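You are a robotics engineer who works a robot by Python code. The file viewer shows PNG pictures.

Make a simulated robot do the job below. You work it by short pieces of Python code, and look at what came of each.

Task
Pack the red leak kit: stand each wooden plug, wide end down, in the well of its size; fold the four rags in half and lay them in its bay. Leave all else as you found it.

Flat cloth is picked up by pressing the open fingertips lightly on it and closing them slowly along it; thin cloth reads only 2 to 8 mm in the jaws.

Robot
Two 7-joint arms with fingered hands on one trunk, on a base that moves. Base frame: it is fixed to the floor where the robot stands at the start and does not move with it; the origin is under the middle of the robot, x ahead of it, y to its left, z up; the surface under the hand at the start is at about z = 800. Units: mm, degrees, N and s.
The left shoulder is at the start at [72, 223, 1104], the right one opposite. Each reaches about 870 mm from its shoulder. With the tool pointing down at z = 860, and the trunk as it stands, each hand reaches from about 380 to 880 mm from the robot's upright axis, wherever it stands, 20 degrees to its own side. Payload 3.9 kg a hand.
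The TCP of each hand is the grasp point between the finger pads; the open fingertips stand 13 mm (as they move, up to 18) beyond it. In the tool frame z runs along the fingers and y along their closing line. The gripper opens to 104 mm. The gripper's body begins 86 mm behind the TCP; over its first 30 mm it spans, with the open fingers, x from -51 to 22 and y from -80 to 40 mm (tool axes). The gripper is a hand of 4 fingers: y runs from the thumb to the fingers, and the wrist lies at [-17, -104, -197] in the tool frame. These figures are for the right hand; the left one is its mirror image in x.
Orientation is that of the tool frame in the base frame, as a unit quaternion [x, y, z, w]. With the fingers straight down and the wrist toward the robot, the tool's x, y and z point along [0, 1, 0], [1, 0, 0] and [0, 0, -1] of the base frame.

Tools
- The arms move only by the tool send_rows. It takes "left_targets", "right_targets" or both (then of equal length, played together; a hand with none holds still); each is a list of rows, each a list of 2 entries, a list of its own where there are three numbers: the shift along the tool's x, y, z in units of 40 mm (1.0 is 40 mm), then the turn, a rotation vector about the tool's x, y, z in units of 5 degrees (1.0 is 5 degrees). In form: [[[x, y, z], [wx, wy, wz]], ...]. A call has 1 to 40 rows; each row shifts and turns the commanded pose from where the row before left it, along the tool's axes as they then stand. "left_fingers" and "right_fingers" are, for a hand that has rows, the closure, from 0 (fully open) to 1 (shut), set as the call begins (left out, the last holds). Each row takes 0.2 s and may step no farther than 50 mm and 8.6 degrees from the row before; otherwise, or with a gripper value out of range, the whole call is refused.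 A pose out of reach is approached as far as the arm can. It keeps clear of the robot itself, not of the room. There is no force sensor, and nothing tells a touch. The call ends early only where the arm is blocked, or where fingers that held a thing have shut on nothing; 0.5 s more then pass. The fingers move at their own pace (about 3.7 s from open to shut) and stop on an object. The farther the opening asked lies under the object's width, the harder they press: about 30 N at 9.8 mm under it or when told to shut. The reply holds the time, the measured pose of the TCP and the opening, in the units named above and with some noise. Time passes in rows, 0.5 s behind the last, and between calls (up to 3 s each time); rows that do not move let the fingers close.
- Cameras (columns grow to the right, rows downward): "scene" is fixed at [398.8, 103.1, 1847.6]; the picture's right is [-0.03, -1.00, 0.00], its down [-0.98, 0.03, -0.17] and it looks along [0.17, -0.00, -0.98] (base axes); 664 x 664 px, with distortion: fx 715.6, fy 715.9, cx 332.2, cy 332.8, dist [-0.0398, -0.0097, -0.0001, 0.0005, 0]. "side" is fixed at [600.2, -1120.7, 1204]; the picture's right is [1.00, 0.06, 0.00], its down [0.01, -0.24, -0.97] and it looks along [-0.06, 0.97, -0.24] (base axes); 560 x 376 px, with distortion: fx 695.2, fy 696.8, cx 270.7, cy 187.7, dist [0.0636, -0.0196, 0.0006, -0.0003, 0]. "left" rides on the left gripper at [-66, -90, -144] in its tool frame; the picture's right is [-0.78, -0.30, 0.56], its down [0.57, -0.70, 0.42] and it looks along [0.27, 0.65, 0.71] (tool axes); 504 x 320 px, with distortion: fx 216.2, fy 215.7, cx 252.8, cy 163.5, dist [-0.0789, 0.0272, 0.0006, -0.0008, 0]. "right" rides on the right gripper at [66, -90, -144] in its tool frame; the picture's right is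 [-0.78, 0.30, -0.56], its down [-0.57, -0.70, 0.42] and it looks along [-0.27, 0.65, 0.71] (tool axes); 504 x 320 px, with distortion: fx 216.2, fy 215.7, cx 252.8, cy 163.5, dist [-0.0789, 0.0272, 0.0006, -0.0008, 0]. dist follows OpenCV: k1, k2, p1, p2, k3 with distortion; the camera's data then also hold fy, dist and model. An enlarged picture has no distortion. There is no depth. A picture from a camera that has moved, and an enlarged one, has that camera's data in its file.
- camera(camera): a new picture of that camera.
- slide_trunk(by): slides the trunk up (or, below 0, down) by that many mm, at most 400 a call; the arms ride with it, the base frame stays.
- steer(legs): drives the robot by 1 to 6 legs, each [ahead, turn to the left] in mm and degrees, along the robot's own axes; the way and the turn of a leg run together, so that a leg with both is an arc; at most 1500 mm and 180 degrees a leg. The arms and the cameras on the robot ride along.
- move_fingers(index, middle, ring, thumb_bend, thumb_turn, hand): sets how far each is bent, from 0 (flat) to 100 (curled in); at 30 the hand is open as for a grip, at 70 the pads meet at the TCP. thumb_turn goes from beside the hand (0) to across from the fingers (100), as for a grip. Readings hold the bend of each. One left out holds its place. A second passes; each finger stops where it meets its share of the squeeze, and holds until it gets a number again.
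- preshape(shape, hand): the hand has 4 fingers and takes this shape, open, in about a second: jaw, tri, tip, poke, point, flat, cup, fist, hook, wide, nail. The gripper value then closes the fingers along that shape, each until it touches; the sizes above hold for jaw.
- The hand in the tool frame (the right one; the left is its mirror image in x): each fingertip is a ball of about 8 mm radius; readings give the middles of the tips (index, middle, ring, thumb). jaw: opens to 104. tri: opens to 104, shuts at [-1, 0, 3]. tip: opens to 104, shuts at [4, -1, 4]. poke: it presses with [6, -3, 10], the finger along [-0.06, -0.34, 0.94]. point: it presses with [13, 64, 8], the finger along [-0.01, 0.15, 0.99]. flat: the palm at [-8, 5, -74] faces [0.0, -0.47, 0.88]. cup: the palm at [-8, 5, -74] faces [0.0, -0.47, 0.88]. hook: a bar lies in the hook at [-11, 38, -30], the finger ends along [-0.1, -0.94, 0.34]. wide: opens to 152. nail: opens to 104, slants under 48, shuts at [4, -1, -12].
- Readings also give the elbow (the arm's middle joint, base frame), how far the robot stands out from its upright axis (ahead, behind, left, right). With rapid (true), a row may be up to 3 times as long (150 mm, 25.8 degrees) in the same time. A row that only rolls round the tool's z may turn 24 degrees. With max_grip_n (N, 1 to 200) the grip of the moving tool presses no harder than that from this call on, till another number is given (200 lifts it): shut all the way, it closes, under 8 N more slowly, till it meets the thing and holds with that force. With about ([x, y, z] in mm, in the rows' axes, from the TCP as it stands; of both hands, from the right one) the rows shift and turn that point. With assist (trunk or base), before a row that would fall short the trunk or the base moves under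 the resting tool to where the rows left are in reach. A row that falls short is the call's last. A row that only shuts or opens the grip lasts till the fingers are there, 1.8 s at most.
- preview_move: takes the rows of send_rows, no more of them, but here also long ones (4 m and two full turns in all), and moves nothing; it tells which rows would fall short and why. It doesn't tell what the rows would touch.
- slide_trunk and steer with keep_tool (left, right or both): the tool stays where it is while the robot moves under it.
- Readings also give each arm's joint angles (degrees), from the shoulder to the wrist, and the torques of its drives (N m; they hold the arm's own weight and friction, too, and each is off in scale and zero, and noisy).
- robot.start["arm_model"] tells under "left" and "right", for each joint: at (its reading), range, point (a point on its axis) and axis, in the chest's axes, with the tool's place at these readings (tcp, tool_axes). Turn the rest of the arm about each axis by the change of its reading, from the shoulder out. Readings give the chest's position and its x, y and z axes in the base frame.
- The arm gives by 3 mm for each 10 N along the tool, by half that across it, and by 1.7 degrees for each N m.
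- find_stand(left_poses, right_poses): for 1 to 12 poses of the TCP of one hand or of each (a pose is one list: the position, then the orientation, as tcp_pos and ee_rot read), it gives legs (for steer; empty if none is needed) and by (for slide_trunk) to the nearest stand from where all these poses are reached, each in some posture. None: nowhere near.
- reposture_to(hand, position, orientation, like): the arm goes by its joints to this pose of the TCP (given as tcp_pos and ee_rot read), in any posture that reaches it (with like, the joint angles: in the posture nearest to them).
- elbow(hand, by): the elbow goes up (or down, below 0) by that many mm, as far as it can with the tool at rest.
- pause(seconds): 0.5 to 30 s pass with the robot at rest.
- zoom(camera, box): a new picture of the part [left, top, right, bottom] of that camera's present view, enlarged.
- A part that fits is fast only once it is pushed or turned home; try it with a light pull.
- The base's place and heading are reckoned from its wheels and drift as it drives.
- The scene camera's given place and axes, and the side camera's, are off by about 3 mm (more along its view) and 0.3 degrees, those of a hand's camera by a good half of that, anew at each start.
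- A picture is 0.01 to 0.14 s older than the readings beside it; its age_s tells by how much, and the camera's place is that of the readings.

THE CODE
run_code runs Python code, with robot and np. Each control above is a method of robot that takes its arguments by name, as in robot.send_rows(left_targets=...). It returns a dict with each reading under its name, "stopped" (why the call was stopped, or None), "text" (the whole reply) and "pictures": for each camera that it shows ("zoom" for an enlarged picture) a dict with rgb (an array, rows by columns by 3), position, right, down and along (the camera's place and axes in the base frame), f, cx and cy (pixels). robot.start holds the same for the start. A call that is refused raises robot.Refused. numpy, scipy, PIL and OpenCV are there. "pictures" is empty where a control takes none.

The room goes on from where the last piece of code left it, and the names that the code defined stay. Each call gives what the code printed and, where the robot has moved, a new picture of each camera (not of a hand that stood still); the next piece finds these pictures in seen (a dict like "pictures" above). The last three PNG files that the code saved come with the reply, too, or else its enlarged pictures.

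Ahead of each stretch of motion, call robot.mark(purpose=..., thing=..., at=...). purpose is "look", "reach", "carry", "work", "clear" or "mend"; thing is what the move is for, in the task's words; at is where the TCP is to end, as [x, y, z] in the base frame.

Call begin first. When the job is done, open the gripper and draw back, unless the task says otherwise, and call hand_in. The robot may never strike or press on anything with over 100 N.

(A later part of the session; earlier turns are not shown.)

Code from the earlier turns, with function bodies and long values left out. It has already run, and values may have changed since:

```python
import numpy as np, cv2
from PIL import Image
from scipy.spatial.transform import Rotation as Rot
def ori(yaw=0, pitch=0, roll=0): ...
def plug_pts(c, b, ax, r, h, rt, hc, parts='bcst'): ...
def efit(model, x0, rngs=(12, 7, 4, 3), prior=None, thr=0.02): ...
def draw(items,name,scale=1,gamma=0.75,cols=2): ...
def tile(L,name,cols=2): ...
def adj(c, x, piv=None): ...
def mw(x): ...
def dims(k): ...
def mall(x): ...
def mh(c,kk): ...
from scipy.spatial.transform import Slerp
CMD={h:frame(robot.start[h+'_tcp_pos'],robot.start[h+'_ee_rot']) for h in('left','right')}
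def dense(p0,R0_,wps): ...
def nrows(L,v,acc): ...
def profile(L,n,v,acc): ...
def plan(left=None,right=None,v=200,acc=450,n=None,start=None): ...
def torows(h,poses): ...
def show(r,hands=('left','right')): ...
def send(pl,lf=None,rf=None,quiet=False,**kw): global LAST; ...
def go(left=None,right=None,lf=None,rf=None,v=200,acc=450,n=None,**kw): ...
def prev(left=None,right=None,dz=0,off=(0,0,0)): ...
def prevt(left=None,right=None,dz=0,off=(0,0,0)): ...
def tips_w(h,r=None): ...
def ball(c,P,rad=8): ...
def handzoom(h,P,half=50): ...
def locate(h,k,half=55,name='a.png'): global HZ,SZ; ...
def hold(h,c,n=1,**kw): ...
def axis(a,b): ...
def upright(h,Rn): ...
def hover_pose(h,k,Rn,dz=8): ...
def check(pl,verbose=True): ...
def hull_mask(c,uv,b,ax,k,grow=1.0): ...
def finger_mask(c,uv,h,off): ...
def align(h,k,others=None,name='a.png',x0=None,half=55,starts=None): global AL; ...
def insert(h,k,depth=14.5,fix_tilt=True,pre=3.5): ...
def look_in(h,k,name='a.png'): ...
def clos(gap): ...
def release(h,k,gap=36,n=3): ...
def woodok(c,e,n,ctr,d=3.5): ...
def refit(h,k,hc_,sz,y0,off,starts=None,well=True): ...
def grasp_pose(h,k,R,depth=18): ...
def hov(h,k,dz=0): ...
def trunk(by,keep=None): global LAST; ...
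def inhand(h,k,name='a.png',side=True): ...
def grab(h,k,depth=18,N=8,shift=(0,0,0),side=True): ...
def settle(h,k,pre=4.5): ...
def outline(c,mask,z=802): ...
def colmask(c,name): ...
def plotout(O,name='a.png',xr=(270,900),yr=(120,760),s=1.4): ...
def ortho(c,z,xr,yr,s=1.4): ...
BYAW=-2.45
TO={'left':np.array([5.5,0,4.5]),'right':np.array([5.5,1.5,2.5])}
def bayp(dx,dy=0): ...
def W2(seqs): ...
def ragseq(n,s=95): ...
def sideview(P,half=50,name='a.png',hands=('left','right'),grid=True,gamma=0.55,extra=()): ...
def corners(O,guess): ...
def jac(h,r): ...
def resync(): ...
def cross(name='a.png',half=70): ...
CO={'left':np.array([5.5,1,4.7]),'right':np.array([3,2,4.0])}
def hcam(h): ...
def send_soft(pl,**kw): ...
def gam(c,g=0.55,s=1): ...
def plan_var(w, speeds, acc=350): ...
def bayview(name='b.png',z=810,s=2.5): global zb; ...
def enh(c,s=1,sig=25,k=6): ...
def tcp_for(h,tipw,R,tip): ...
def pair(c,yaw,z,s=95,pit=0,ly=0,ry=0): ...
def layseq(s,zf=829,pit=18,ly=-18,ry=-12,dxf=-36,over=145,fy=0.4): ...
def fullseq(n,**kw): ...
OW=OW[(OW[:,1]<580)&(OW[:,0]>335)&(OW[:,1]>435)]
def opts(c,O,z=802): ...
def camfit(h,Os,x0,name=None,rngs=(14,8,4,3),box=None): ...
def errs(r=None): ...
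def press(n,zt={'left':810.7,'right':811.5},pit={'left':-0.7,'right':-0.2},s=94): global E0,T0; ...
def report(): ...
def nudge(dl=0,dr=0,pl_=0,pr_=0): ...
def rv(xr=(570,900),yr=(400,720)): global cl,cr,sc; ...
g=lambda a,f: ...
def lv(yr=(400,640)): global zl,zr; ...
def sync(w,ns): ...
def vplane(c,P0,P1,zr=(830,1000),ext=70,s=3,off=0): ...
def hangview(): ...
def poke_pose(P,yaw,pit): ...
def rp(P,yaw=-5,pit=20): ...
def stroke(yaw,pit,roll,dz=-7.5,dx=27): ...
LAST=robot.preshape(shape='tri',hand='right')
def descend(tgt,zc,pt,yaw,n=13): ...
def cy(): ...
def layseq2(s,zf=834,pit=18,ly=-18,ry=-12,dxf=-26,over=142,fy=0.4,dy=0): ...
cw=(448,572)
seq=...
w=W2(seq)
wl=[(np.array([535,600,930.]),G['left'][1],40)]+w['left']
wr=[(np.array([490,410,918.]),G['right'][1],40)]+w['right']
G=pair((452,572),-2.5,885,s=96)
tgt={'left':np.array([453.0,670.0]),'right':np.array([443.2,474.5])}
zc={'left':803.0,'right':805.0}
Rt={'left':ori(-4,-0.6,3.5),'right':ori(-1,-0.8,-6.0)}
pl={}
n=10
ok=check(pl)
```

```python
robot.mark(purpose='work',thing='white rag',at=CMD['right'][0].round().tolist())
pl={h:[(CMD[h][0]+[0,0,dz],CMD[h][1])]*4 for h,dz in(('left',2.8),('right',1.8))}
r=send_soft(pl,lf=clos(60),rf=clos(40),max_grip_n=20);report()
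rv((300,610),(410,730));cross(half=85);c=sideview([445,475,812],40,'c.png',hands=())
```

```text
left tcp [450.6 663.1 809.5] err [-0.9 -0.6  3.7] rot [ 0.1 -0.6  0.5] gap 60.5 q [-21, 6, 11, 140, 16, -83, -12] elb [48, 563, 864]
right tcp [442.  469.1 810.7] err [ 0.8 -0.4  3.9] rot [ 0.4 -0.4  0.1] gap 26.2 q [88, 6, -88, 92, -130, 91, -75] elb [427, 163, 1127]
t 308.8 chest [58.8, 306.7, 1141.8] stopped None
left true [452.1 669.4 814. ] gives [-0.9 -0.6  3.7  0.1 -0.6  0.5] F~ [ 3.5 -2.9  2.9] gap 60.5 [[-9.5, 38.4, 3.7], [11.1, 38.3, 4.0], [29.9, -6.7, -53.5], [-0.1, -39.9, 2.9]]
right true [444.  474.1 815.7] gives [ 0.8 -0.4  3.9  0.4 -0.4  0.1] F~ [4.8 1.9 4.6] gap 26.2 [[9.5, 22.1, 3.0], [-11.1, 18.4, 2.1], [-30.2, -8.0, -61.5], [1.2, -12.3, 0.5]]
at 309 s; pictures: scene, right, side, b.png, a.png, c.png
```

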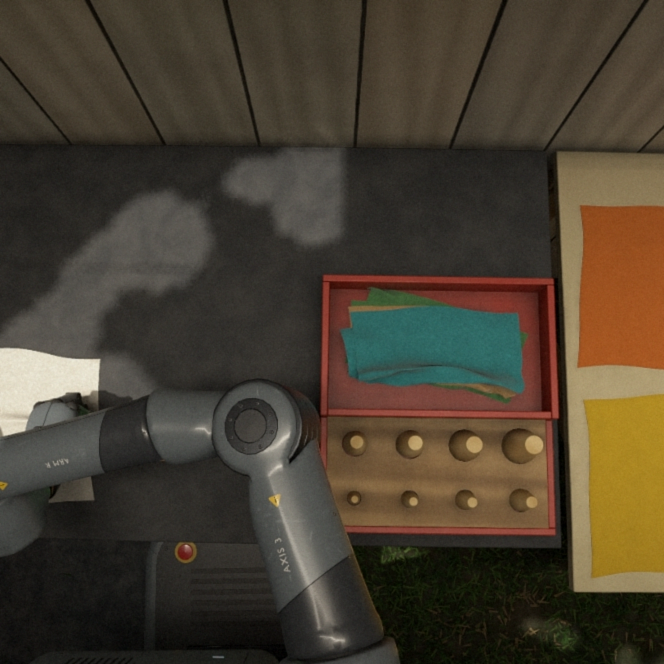

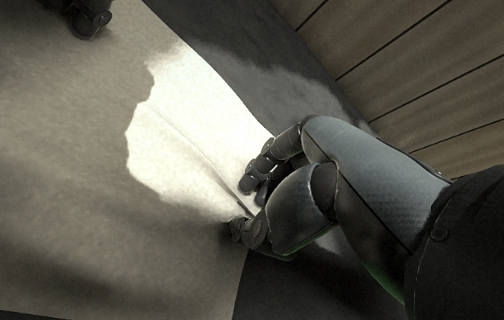

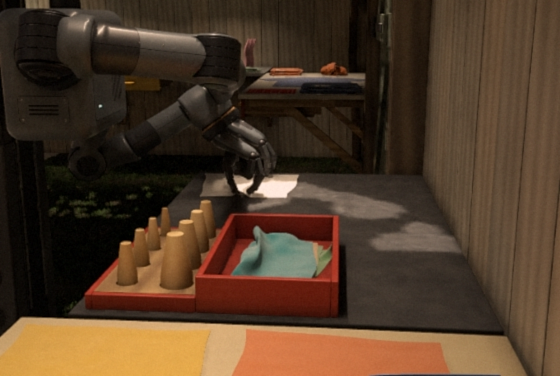

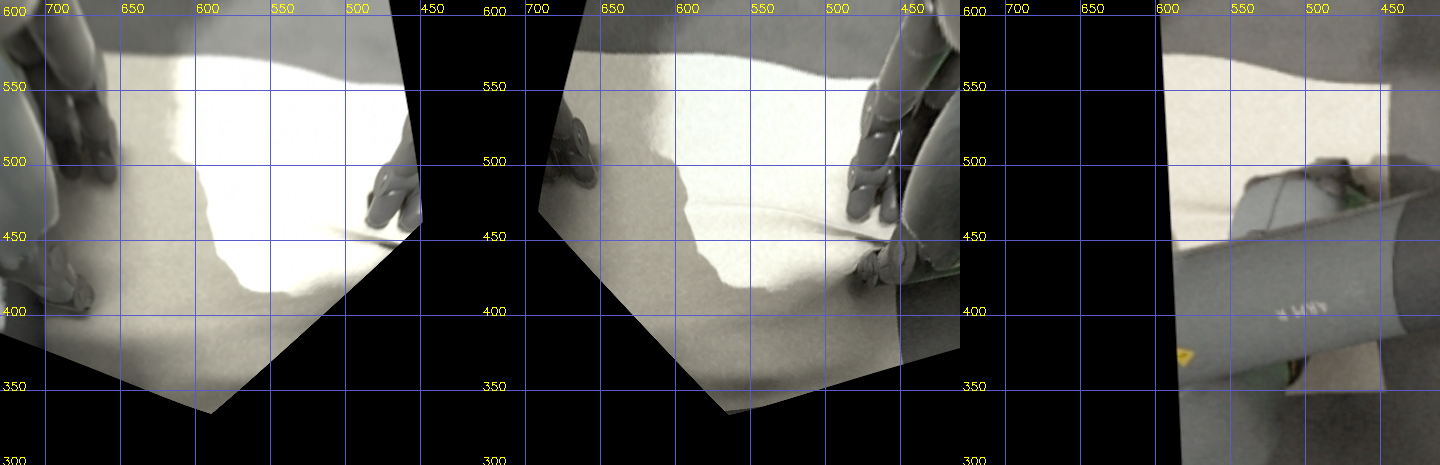

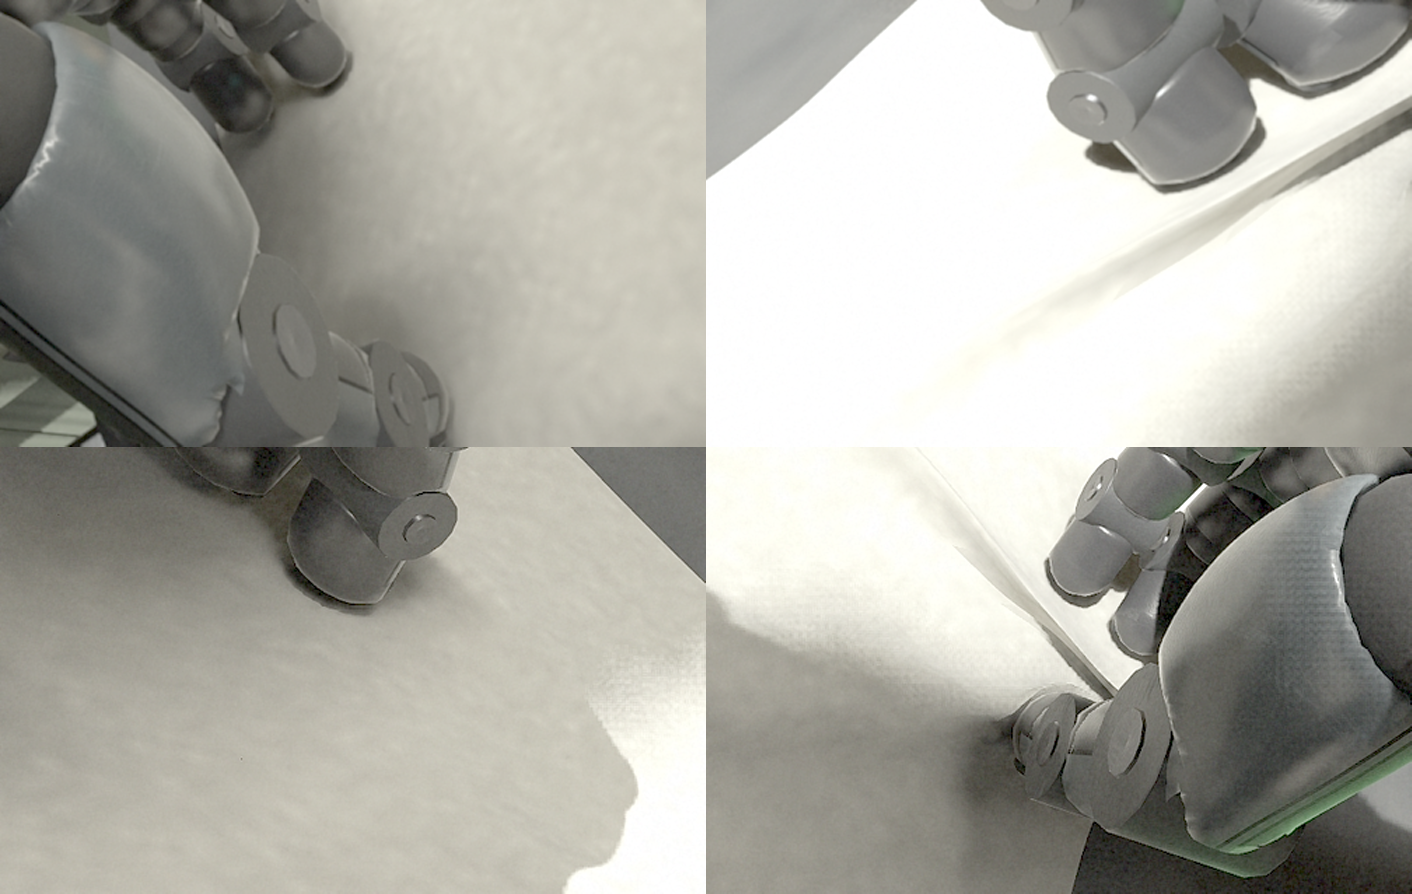

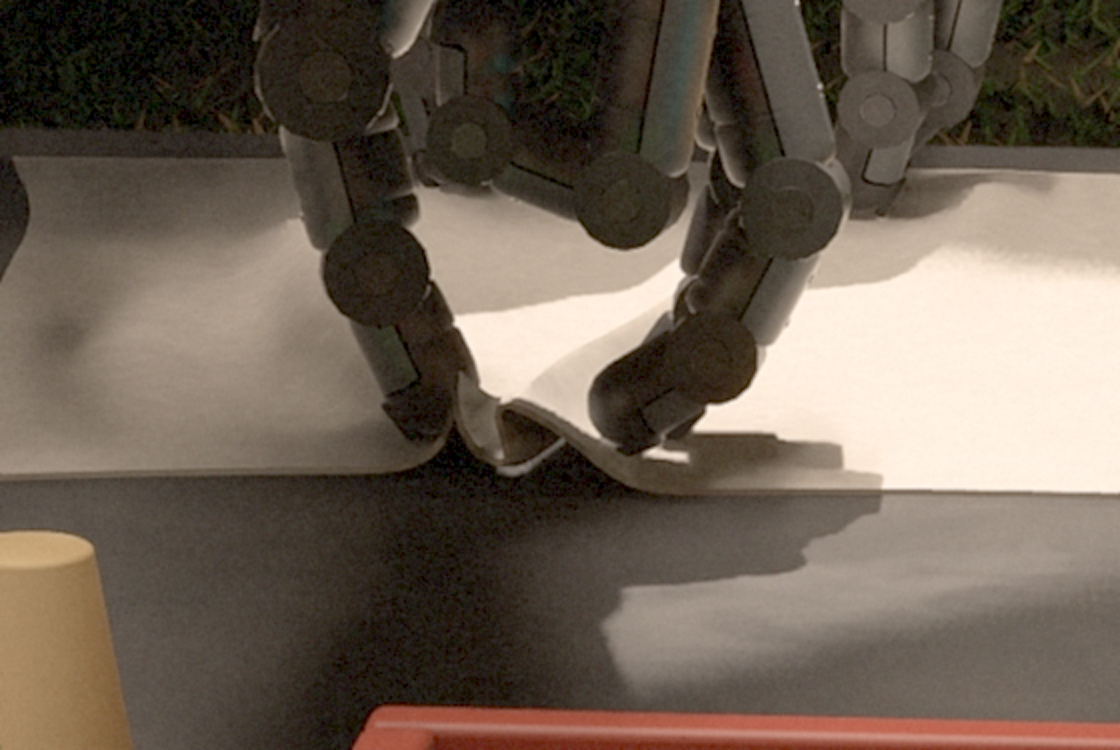

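```python
pl={h:[(CMD[h][0]+[0,0,dz],CMD[h][1])]*5 for h,dz in(('left',0.3),('right',0.6))}
r=send_soft(pl,lf=clos(36),rf=1.0,max_grip_n=22);report()
rv((300,610),(410,730));cross(half=70);c=sideview([445,475,812],40,'c.png',hands=())
```

```text
t: 311.1
left_tcp_pos: [449.6, 662.3, 810.3]
left_ee_rot: [0.729, 0.684, 0.021, -0.021]
left_finger_gap: 37.0
left_shape: tri
left_bend: [54.0, 56.0, 95.0, 56.0, 100.0]
left_fingertips: [[-8.3, 29.0, 3.7], [11.1, 26.3, 4.1], [29.9, -6.7, -53.5], [-0.5, -27.2, 2.7]]
left_joint angles: [-21.8, 7.7, 10.9, 139.8, 17.4, -83.0, -10.6]
left_joint torques: [1.98, 3.62, 1.12, 8.45, -0.32, 0.59, 0.05]
left_elbow: [44.9, 571.2, 866.9]
right_tcp_pos: [442.0, 469.0, 811.1]
right_ee_rot: [0.712, 0.701, -0.035, 0.032]
right_finger_gap: 6.8
right_shape: tri
right_bend: [67.0, 71.0, 100.0, 69.0, 100.0]
right_fingertips: [[8.3, 12.0, 3.6], [-11.1, 8.0, 2.3], [-29.6, -4.9, -65.0], [2.6, -2.3, -1.2]]
right_joint angles: [87.8, 6.5, -87.6, 91.7, -130.2, 90.7, -74.7]
right_joint torques: [12.37, 3.01, 5.45, 0.21, 0.2, -0.21, 0.1]
right_elbow: [427.0, 162.9, 1127.0]
left joints allow a turn about the tool's z of: [230.0, 0.0]
right joints allow a turn about the tool's z of: [30.0, -80.0]
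trunk travel left (down, up): [-595.0, 345.0]
robot x, y, heading: [58.1, 310.3, -0.4]
stands out: [450.0, 240.0, 410.0, 290.0]
chest position: [58.4, 306.8, 1141.7]
chest axes: [[1.0, -0.008, 0.0008], [0.008, 1.0, 0.0002], [-0.0008, -0.0002, 1.0]]
stopped in row 3 (left hand): the held thing left the tool; the commanded pose is now the measured one
left tcp [449.6 662.3 810.3] err [-1.9 -1.4  4.2] rot [-0.1 -0.5  0.4] gap 37.0 q [-22, 8, 11, 140, 17, -83, -11] elb [45, 571, 867]
right tcp [442.  469.  811.1] err [ 0.8 -0.5  3.7] rot [ 0.6 -0.6  0.1] gap 6.8 q [88, 6, -88, 92, -130, 91, -75] elb [427, 163, 1127]
t 311.1 chest [58.4, 306.8, 1141.7] stopped stopped in row 3 (left hand): the held thing left the tool; the commanded pose is now the measured one
left true [451.1 668.6 814.8] gives [0. 0. 0. 0. 0. 0.] F~ [ 4.1 -2.9 -1.8] gap 37.0 [[-8.3, 29.0, 3.7], [11.1, 26.3, 4.1], [29.9, -6.7, -53.5], [-0.5, -27.2, 2.7]]
right true [444.  474.  816.1] gives [0. 0. 0. 0. 0. 0.] F~ [ 1.6 -0.1  2.5] gap 6.8 [[8.3, 12.0, 3.6], [-11.1, 8.0, 2.3], [-29.6, -4.9, -65.0], [2.6, -2.3, -1.2]]
at 311 s; pictures: scene, right, left, side, b.png, a.png, c.png
```

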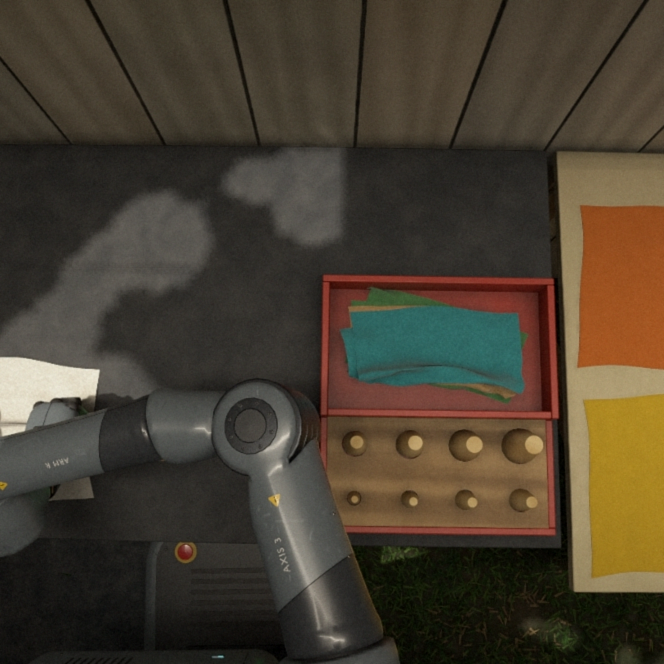

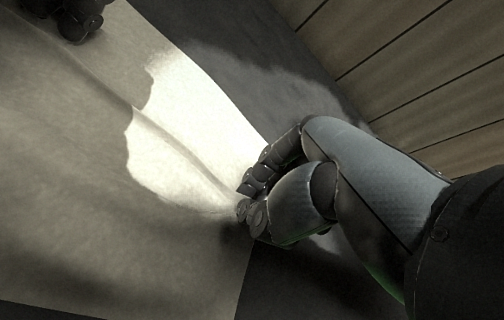

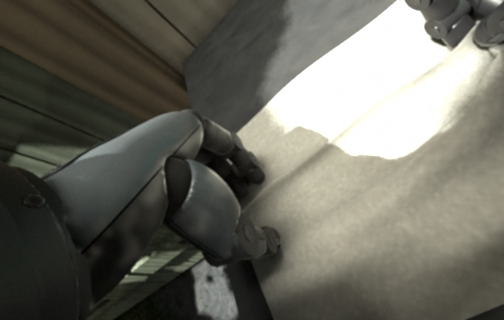

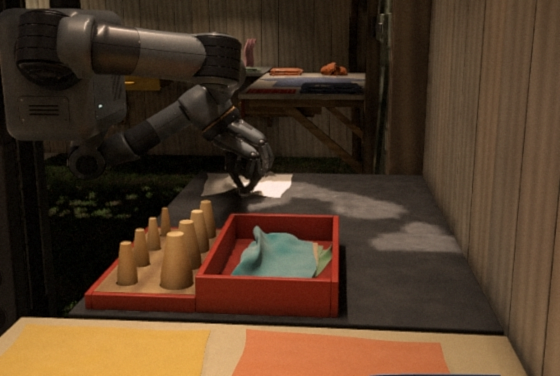

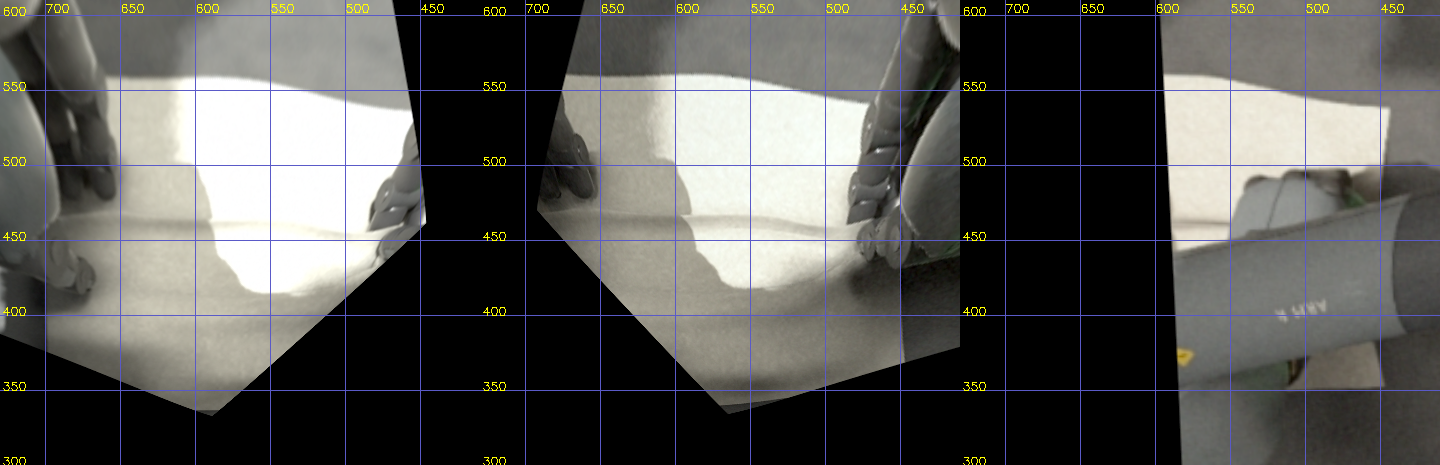

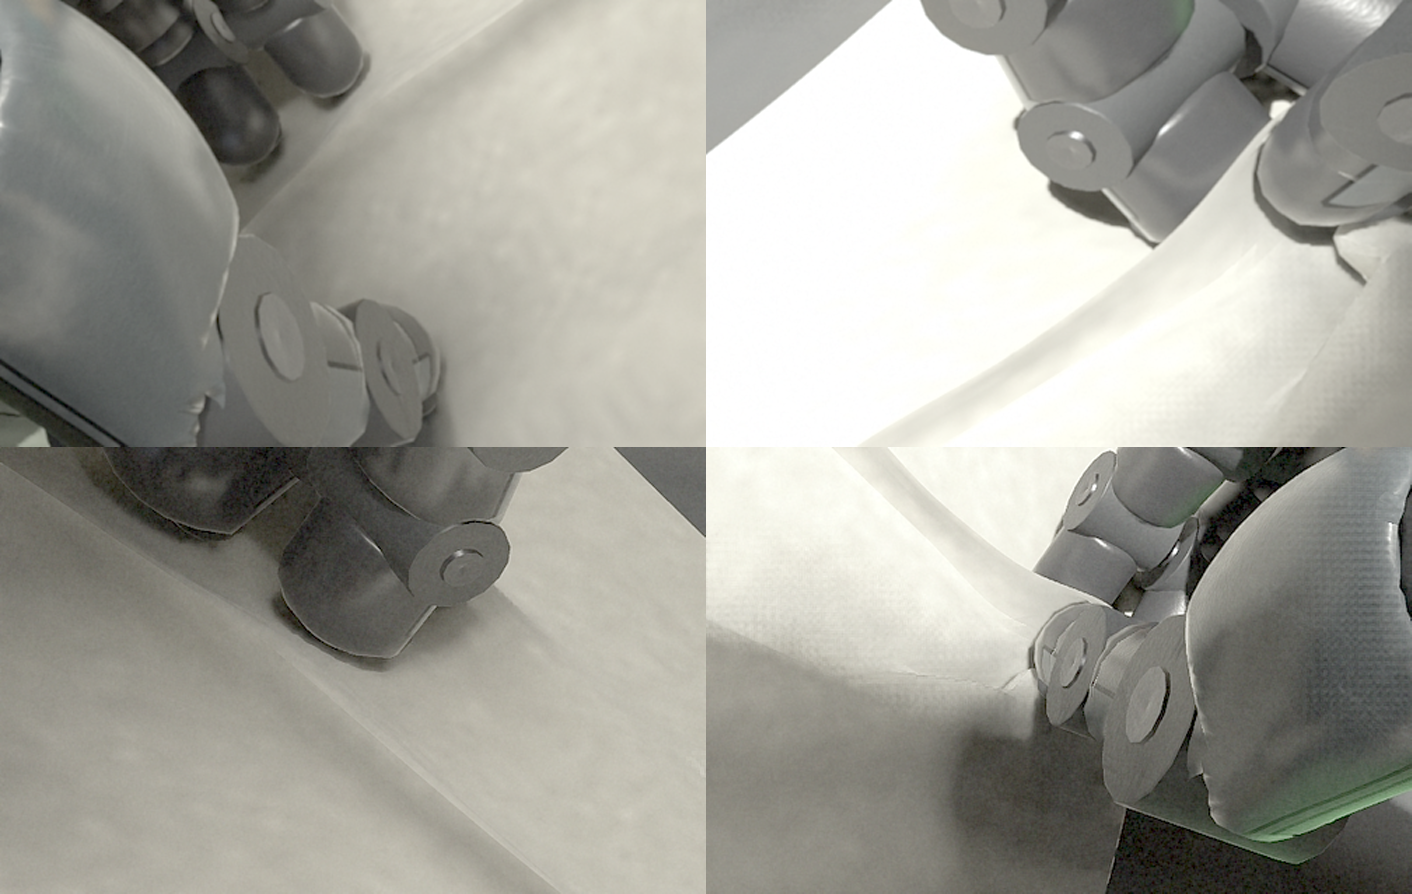

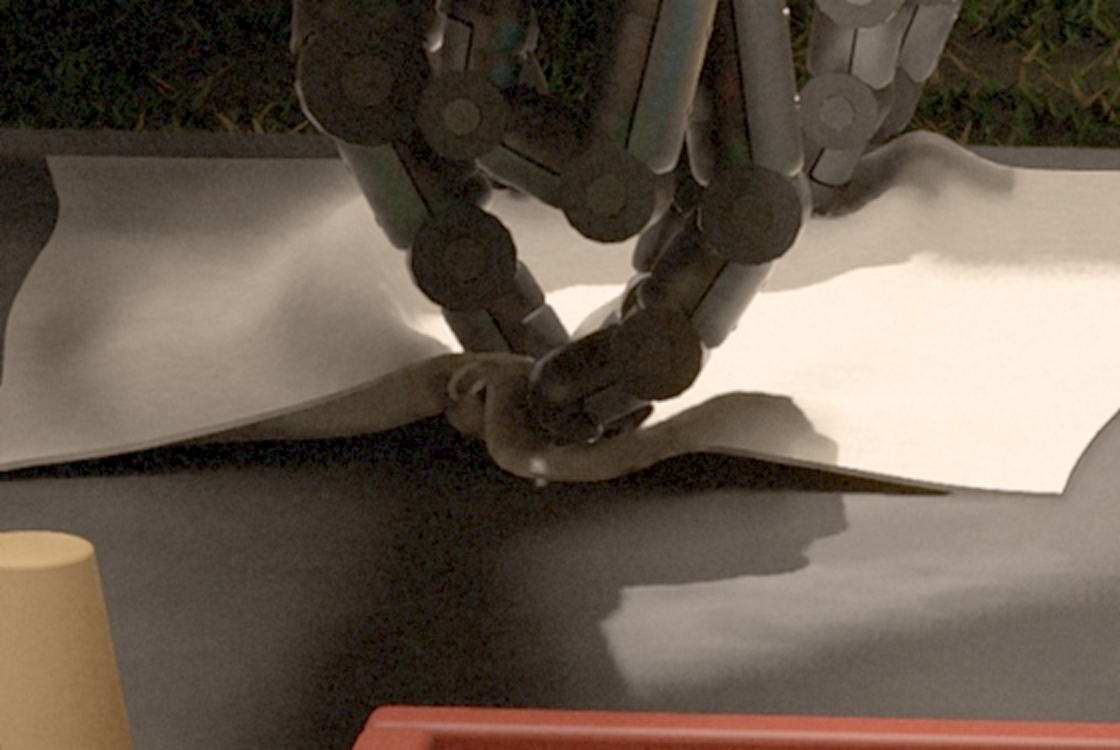

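```python
zl=adj(robot.zoom(camera='left',box=[200,60,504,320])['pictures']['zoom'],np.r_[CO['left'],0,0,0])
Image.fromarray(ortho(zl,802,(310,590),(540,730),3)).save('b.png')
Image.fromarray(g(zl,2.4)).save('a.png')
c=sideview([450,690,805],62,'c.png',hands=(),extra=[np.array([[x,y,802] for x in range(325,600,25) for y in(700,)])])
```

```text
at 311 s; pictures: b.png, a.png, c.png
```

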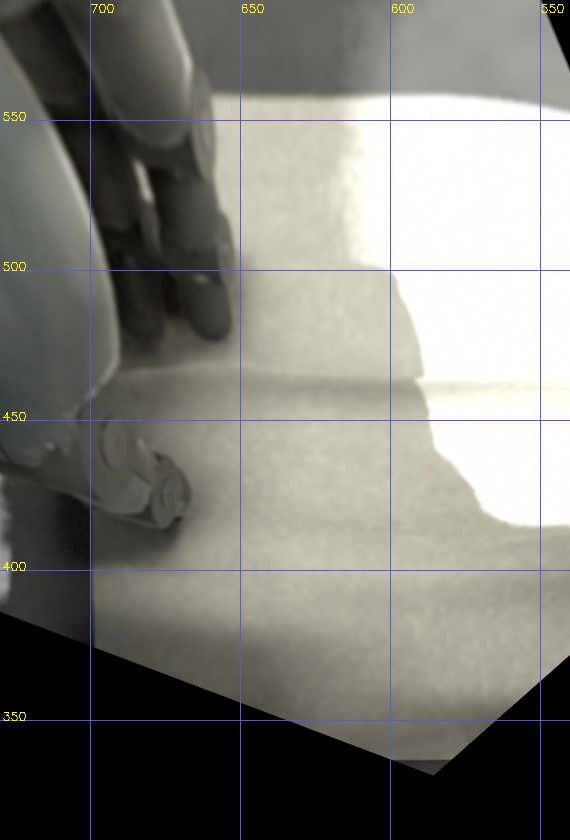

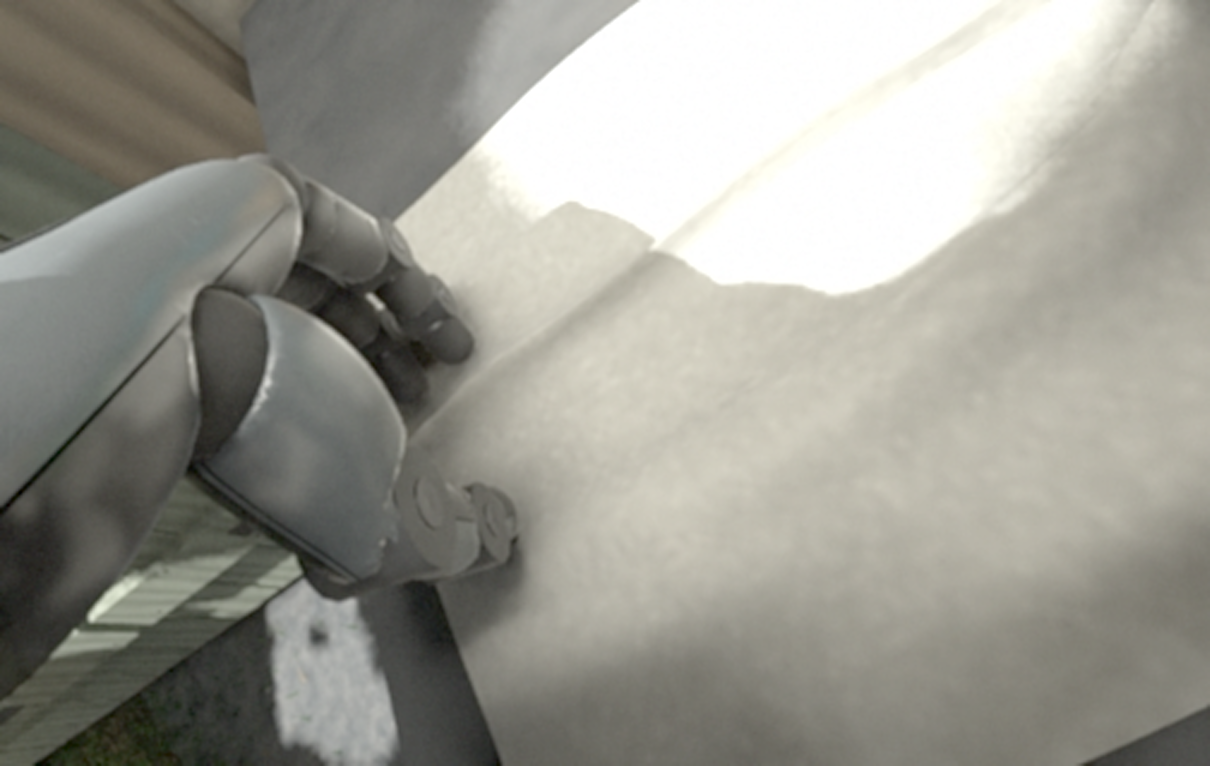

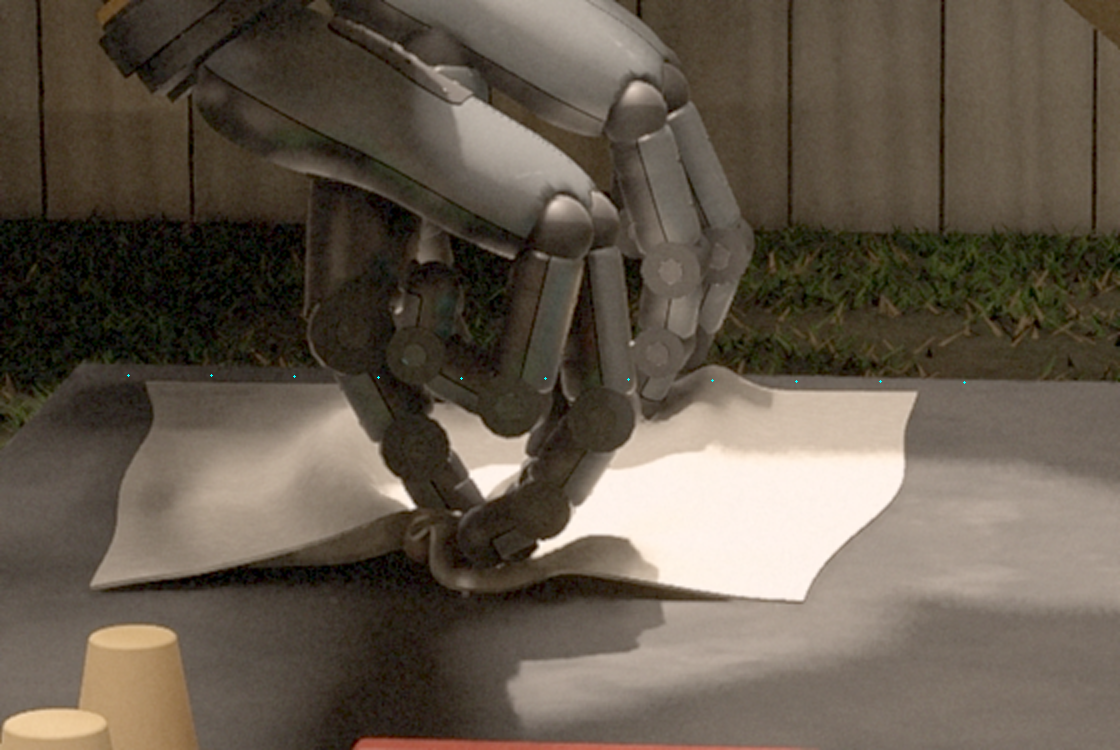

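```python
p,R=CMD['left'];q=np.r_[np.array([446.8,670.0])-TO['left'][:2],805.8];R2=ori(-4,-0.2,3.0);sl=Slerp([0,1],Rot.from_matrix([R,R2]))
pl={'left':[(np.r_[p[:2]+(q-p)[:2]*f,z],sl(f).as_matrix()) for f,z in((0,p[2]+7),(0.3,p[2]+12),(0.8,p[2]+13),(1,p[2]+10),(1,p[2]+4),(1,q[2]+2.5),(1,q[2]))]}
ok=check(pl);print(ok)
if ok:
    robot.mark(purpose='mend',thing='white rag',at=q.round().tolist())
    r=send_soft(pl,lf=clos(57));report();print(tips_w('left')+TO['left'])
    zl=adj(robot.zoom(camera='left',box=[200,60,504,320])['pictures']['zoom'],np.r_[CO['left'],0,0,0])
    Image.fromarray(ortho(zl,802,(310,590),(540,730),3)).save('b.png')
    c=sideview([450,690,805],62,'c.png',hands=(),extra=[np.array([[x,y,802] for x in range(325,600,25) for y in(700,)])])
```

```text
True
left tcp [446.4 663.9 809.2] err [1.1 0.2 3.4] rot [-0.1 -0.4 -0.1] gap 59.2 q [-25, 13, 10, 140, 21, -80, -7] elb [29, 596, 877]
t 313.1 chest [58.5, 306.5, 1142.2] stopped None
left true [447.9 670.2 813.7] gives [ 1.1  0.2  3.4 -0.1 -0.4 -0.1] F~ [ 4.  -5.5  4.1] gap 59.2 [[-9.9, 37.2, 4.4], [11.4, 36.5, 4.2], [29.9, -6.7, -53.5], [0.9, -38.7, 3.5]]
right true [444.  474.  816.1] gives [0. 0. 0. 0. 0. 0.] F~ [2.5 2.2 0.4] gap 6.1 [[8.3, 12.0, 3.6], [-10.5, 7.2, 2.5], [-29.6, -4.9, -65.0], [2.6, -2.3, -1.2]]
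[[484.3 657.9 808.9]
 [485.2 679.1 810.2]
 [443.  697.8 868.6]
 [409.4 674.1 810.1]]
at 313 s; pictures: scene, left, side, b.png, c.png
```

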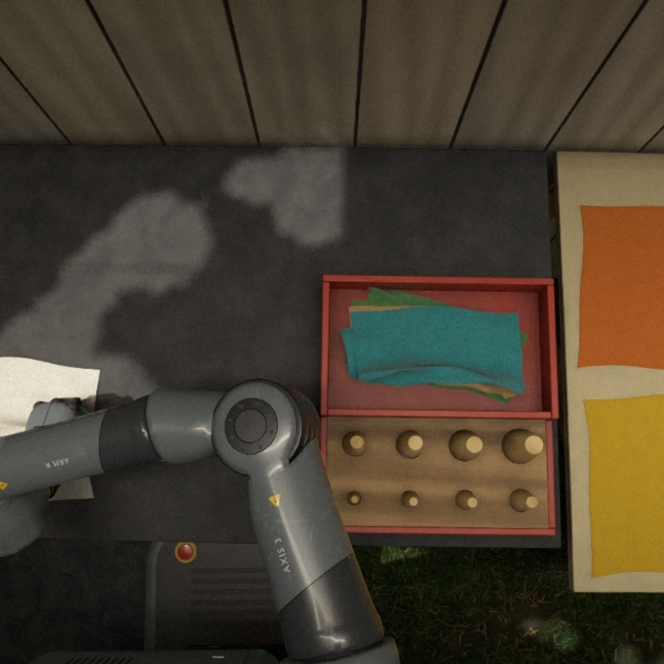

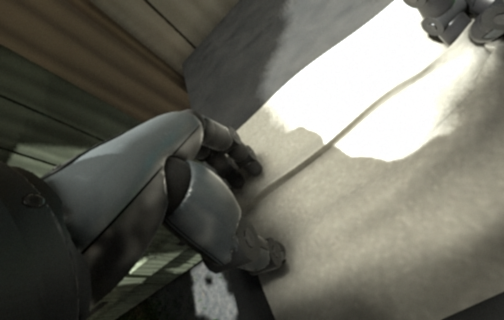

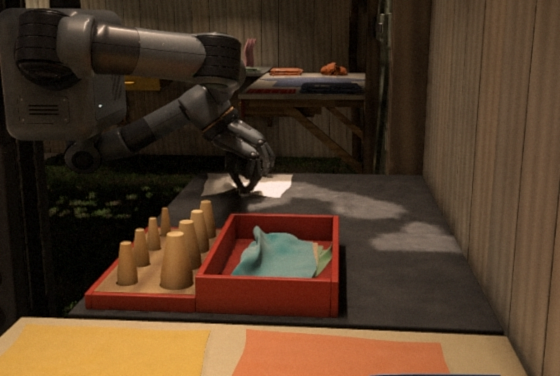

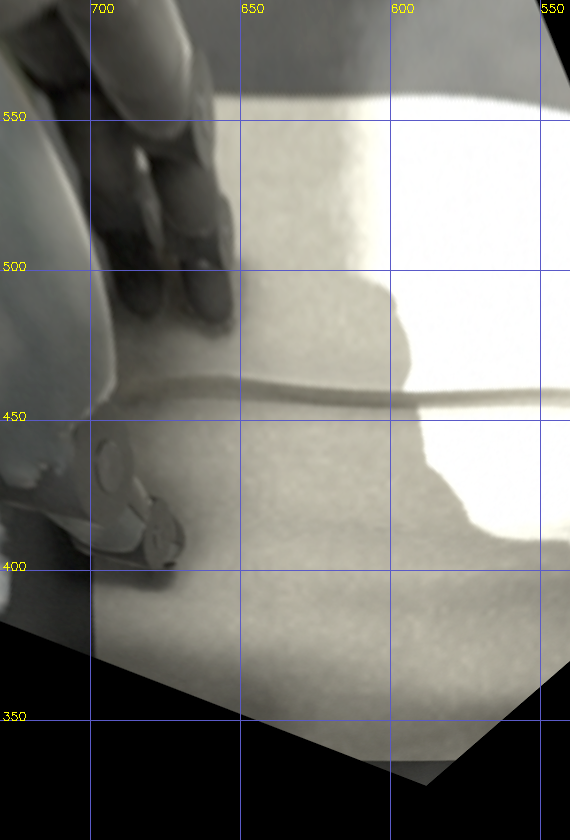

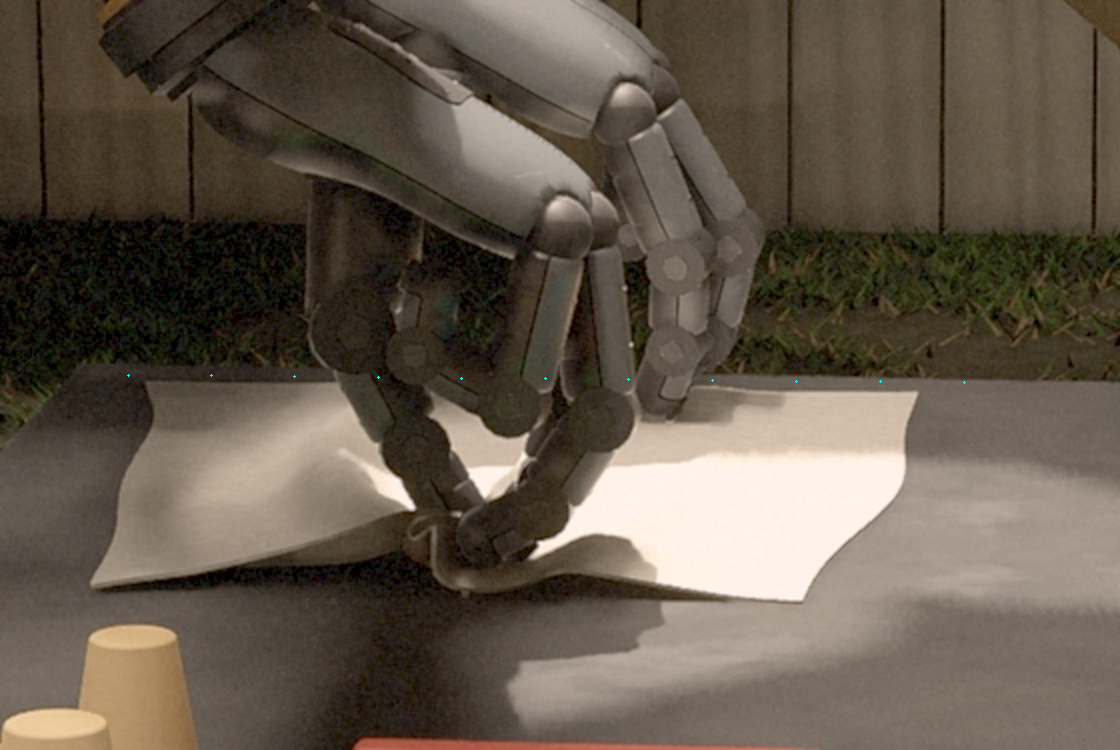

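```python
import inspect
robot.mark(purpose='work', thing='white rag', at=[448,670,814])
r=send_soft({'left':[CMD['left']]*10},lf=1.0,max_grip_n=24)
print(r['text'] if isinstance(r,dict) else r)
rv((300,600),(420,740))
```

```text
left tcp [447.9 662.9 808.9] err [ 2.6 -0.8  3.1] rot [-0.2 -0.5 -0.1] gap 4.4 q [-25, 13, 10, 140, 21, -80, -7] elb [29, 596, 877]
t 317.3 chest [58.9, 306.4, 1142.0] stopped None
t: 317.3
left_tcp_pos: [447.9, 662.9, 808.9]
left_ee_rot: [0.732, 0.681, 0.02, -0.015]
left_finger_gap: 4.4
left_shape: tri
left_bend: [65.0, 76.0, 100.0, 72.0, 100.0]
left_fingertips: [[-7.6, 14.8, 2.8], [11.1, -11.9, -3.1], [29.4, -4.4, -65.1], [-3.1, 1.8, -2.9]]
left_joint angles: [-24.7, 13.0, 10.4, 140.1, 21.2, -79.7, -6.8]
left_joint torques: [-0.65, 4.31, 2.06, 5.18, -0.51, -0.67, -0.11]
left_elbow: [29.1, 596.1, 877.0]
right_tcp_pos: [442.1, 469.0, 811.1]
right_ee_rot: [0.712, 0.701, -0.036, 0.032]
right_finger_gap: 6.1
right_shape: tri
right_bend: [67.0, 71.0, 100.0, 71.0, 100.0]
right_fingertips: [[8.3, 12.0, 3.6], [-10.5, 7.2, 2.5], [-29.6, -4.9, -65.0], [2.6, -2.3, -1.2]]
right_joint angles: [87.8, 6.5, -87.6, 91.6, -130.2, 90.6, -74.7]
right_joint torques: [12.45, 3.71, 5.11, 0.47, 0.23, 0.01, 0.11]
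right_elbow: [427.0, 162.9, 1127.0]
left joints allow a turn about the tool's z of: [230.0, 0.0]
trunk travel left (down, up): [-595.0, 345.0]
robot x, y, heading: [58.2, 310.3, -0.4]
stands out: [430.0, 240.0, 410.0, 300.0]
chest position: [58.9, 306.4, 1142.0]
chest axes: [[1.0, -0.0085, 0.0004], [0.0085, 1.0, 0.0006], [-0.0004, -0.0006, 1.0]]
at 317 s; pictures: scene, left, side, b.png
```

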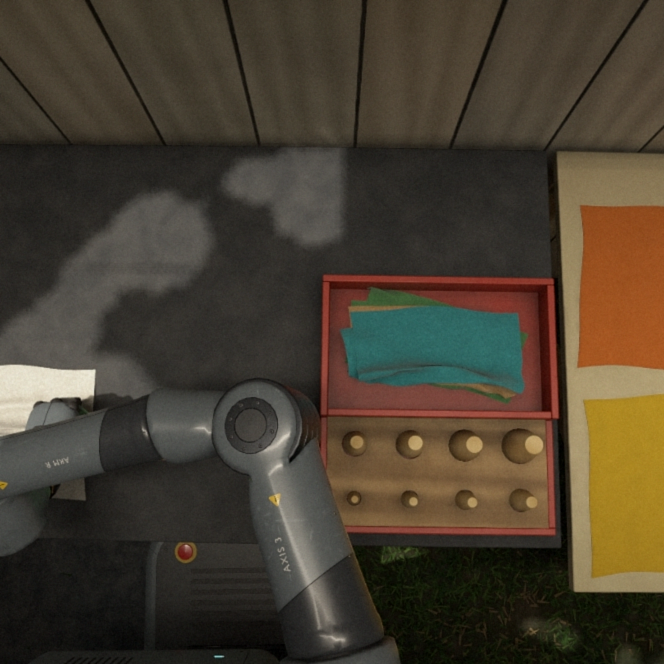

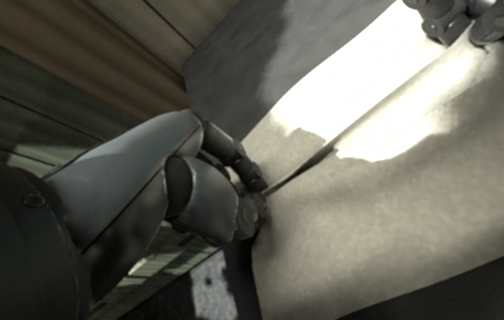

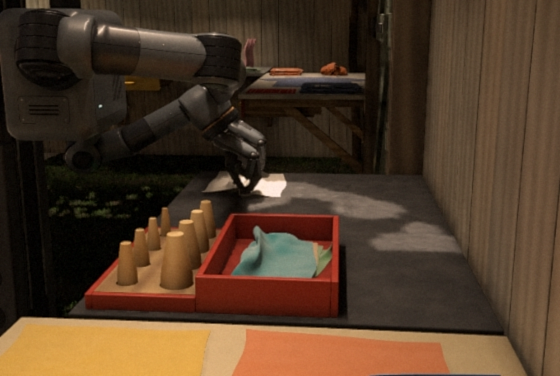

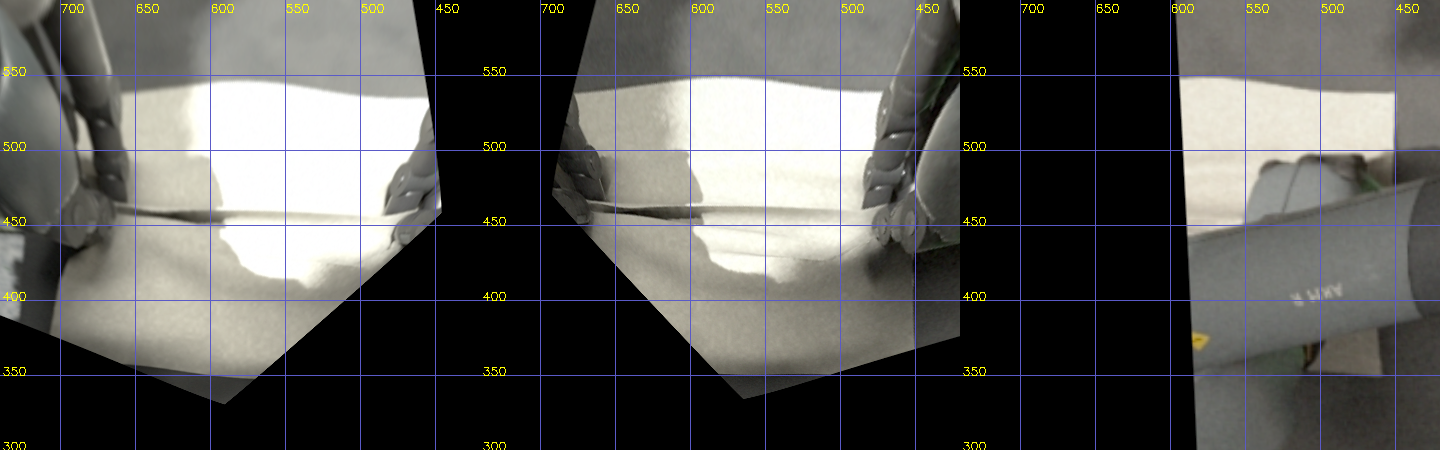

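```python
from PIL import Image
z1=robot.zoom(camera='left',box=[200,130,340,260])['pictures']['zoom']['rgb']
z2=robot.zoom(camera='right',box=[164,130,304,260])['pictures']['zoom']['rgb']
z3=robot.zoom(camera='right',box=[0,0,140,130])['pictures']['zoom']['rgb']
def gg(a,p=0.7): return (255*(a/255.)**p).astype(np.uint8)
Image.fromarray(np.hstack([gg(z1),gg(z2),gg(z3)])).save('a.png')
```

```text
at 317 s; pictures: a.png
```

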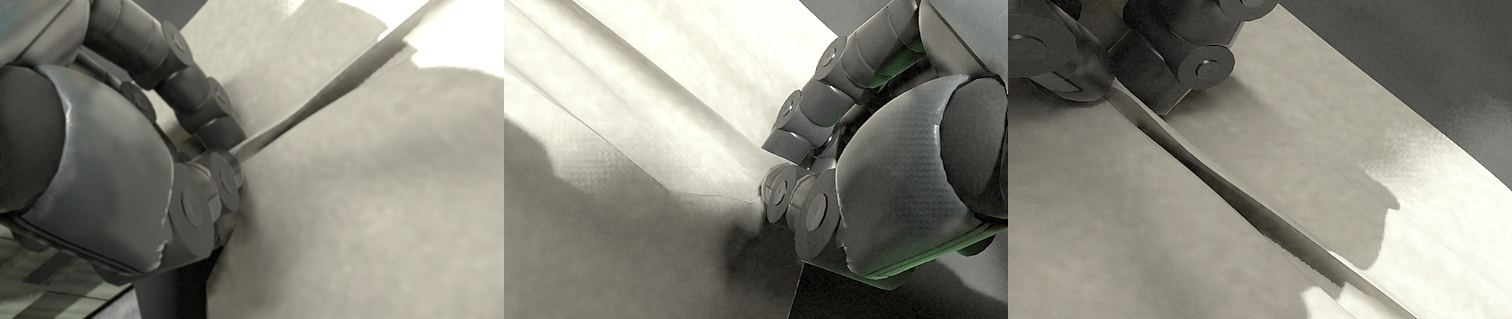

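```python
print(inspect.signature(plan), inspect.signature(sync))
L0,R0=CMD['left'],CMD['right']
wl=[(L0[0]+np.array([0,-0.5,15]),L0[1]),(L0[0]+np.array([4,-1.5,48]),L0[1])]
wr=[(R0[0]+np.array([0,0.5,10]),R0[1]),(R0[0]+np.array([4,1.5,43]),R0[1])]
w=W2([((448,572),0,855,10,dict(s=97))])
print(w)
```

```text
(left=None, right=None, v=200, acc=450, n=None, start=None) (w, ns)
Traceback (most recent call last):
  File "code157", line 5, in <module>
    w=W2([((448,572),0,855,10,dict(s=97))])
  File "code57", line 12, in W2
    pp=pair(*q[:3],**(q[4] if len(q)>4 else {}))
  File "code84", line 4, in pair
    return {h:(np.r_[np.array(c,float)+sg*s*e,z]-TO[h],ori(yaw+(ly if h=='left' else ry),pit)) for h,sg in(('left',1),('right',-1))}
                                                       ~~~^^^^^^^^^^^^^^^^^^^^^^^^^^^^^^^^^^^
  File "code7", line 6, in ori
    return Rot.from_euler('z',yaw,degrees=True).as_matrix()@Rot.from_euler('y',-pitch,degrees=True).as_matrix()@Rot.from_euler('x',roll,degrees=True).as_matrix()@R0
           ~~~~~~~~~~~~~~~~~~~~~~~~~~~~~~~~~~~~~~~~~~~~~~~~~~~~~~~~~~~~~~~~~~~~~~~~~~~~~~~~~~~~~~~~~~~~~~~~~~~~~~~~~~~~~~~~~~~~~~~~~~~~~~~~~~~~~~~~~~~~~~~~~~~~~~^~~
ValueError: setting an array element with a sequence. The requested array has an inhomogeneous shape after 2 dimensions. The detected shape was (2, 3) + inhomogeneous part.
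at 317 s; pictures: none, as the robot has not moved
```

```python
R0=np.array([[0,1,0],[1,0,0],[0,0,-1.]])
print(np.round(ori(-4,-0.2,3)-CMD['left'][1],4))
print(np.round(Rot.from_matrix(CMD['right'][1]@R0.T).as_euler('ZYX',degrees=True),2))
w=W2([((448,572),0,855,10,dict(s=97))])
print(w)
import dis
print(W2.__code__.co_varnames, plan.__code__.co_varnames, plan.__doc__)
```

```text
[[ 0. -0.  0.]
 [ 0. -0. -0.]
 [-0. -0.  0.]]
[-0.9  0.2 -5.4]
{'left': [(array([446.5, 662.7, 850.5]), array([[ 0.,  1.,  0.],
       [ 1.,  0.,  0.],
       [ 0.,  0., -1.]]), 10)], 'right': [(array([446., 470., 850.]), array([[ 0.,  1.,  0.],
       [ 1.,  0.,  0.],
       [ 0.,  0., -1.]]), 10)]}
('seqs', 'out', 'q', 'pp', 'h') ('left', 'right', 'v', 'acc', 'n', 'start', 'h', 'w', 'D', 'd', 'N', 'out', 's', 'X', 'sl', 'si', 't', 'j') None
at 317 s; pictures: none, as the robot has not moved
```

```python
A,B=CMD['left'],CMD['right']
wl=[(A[0]+np.array([1,-0.5,18]),A[1],5),(np.array([452,662.5,855.]),ori(-4,0,2),0)]
wr=[(B[0]+np.array([1,0.5,13]),B[1],5),(np.array([449,470.5,855.]),ori(-1,0,-4),0)]
pl=plan(left=wl,right=wr,v=60,acc=200)
print(len(pl['left']))
if check(pl):
    robot.mark(purpose='carry', thing='white rag', at=[452,572,860])
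    r=send_soft(pl)
    rv((300,600),(420,740))
```

```text
6
left tcp [453.1 663.4 853.9] err [ 1.1  0.9 -1.1] rot [ 0.1  0.4 -0.3] gap 4.3 q [-19, 16, 14, 144, 25, -89, -3] elb [57, 615, 874]
right tcp [449.6 471.  854.4] err [ 0.6  0.5 -0.6] rot [-0.3  0.4  0.1] gap 6.0 q [91, 10, -84, 94, -127, 92, -76] elb [432, 153, 1151]
t 319.0 chest [59.7, 307.2, 1141.8] stopped None
at 319 s; pictures: scene, right, left, side, b.png
```

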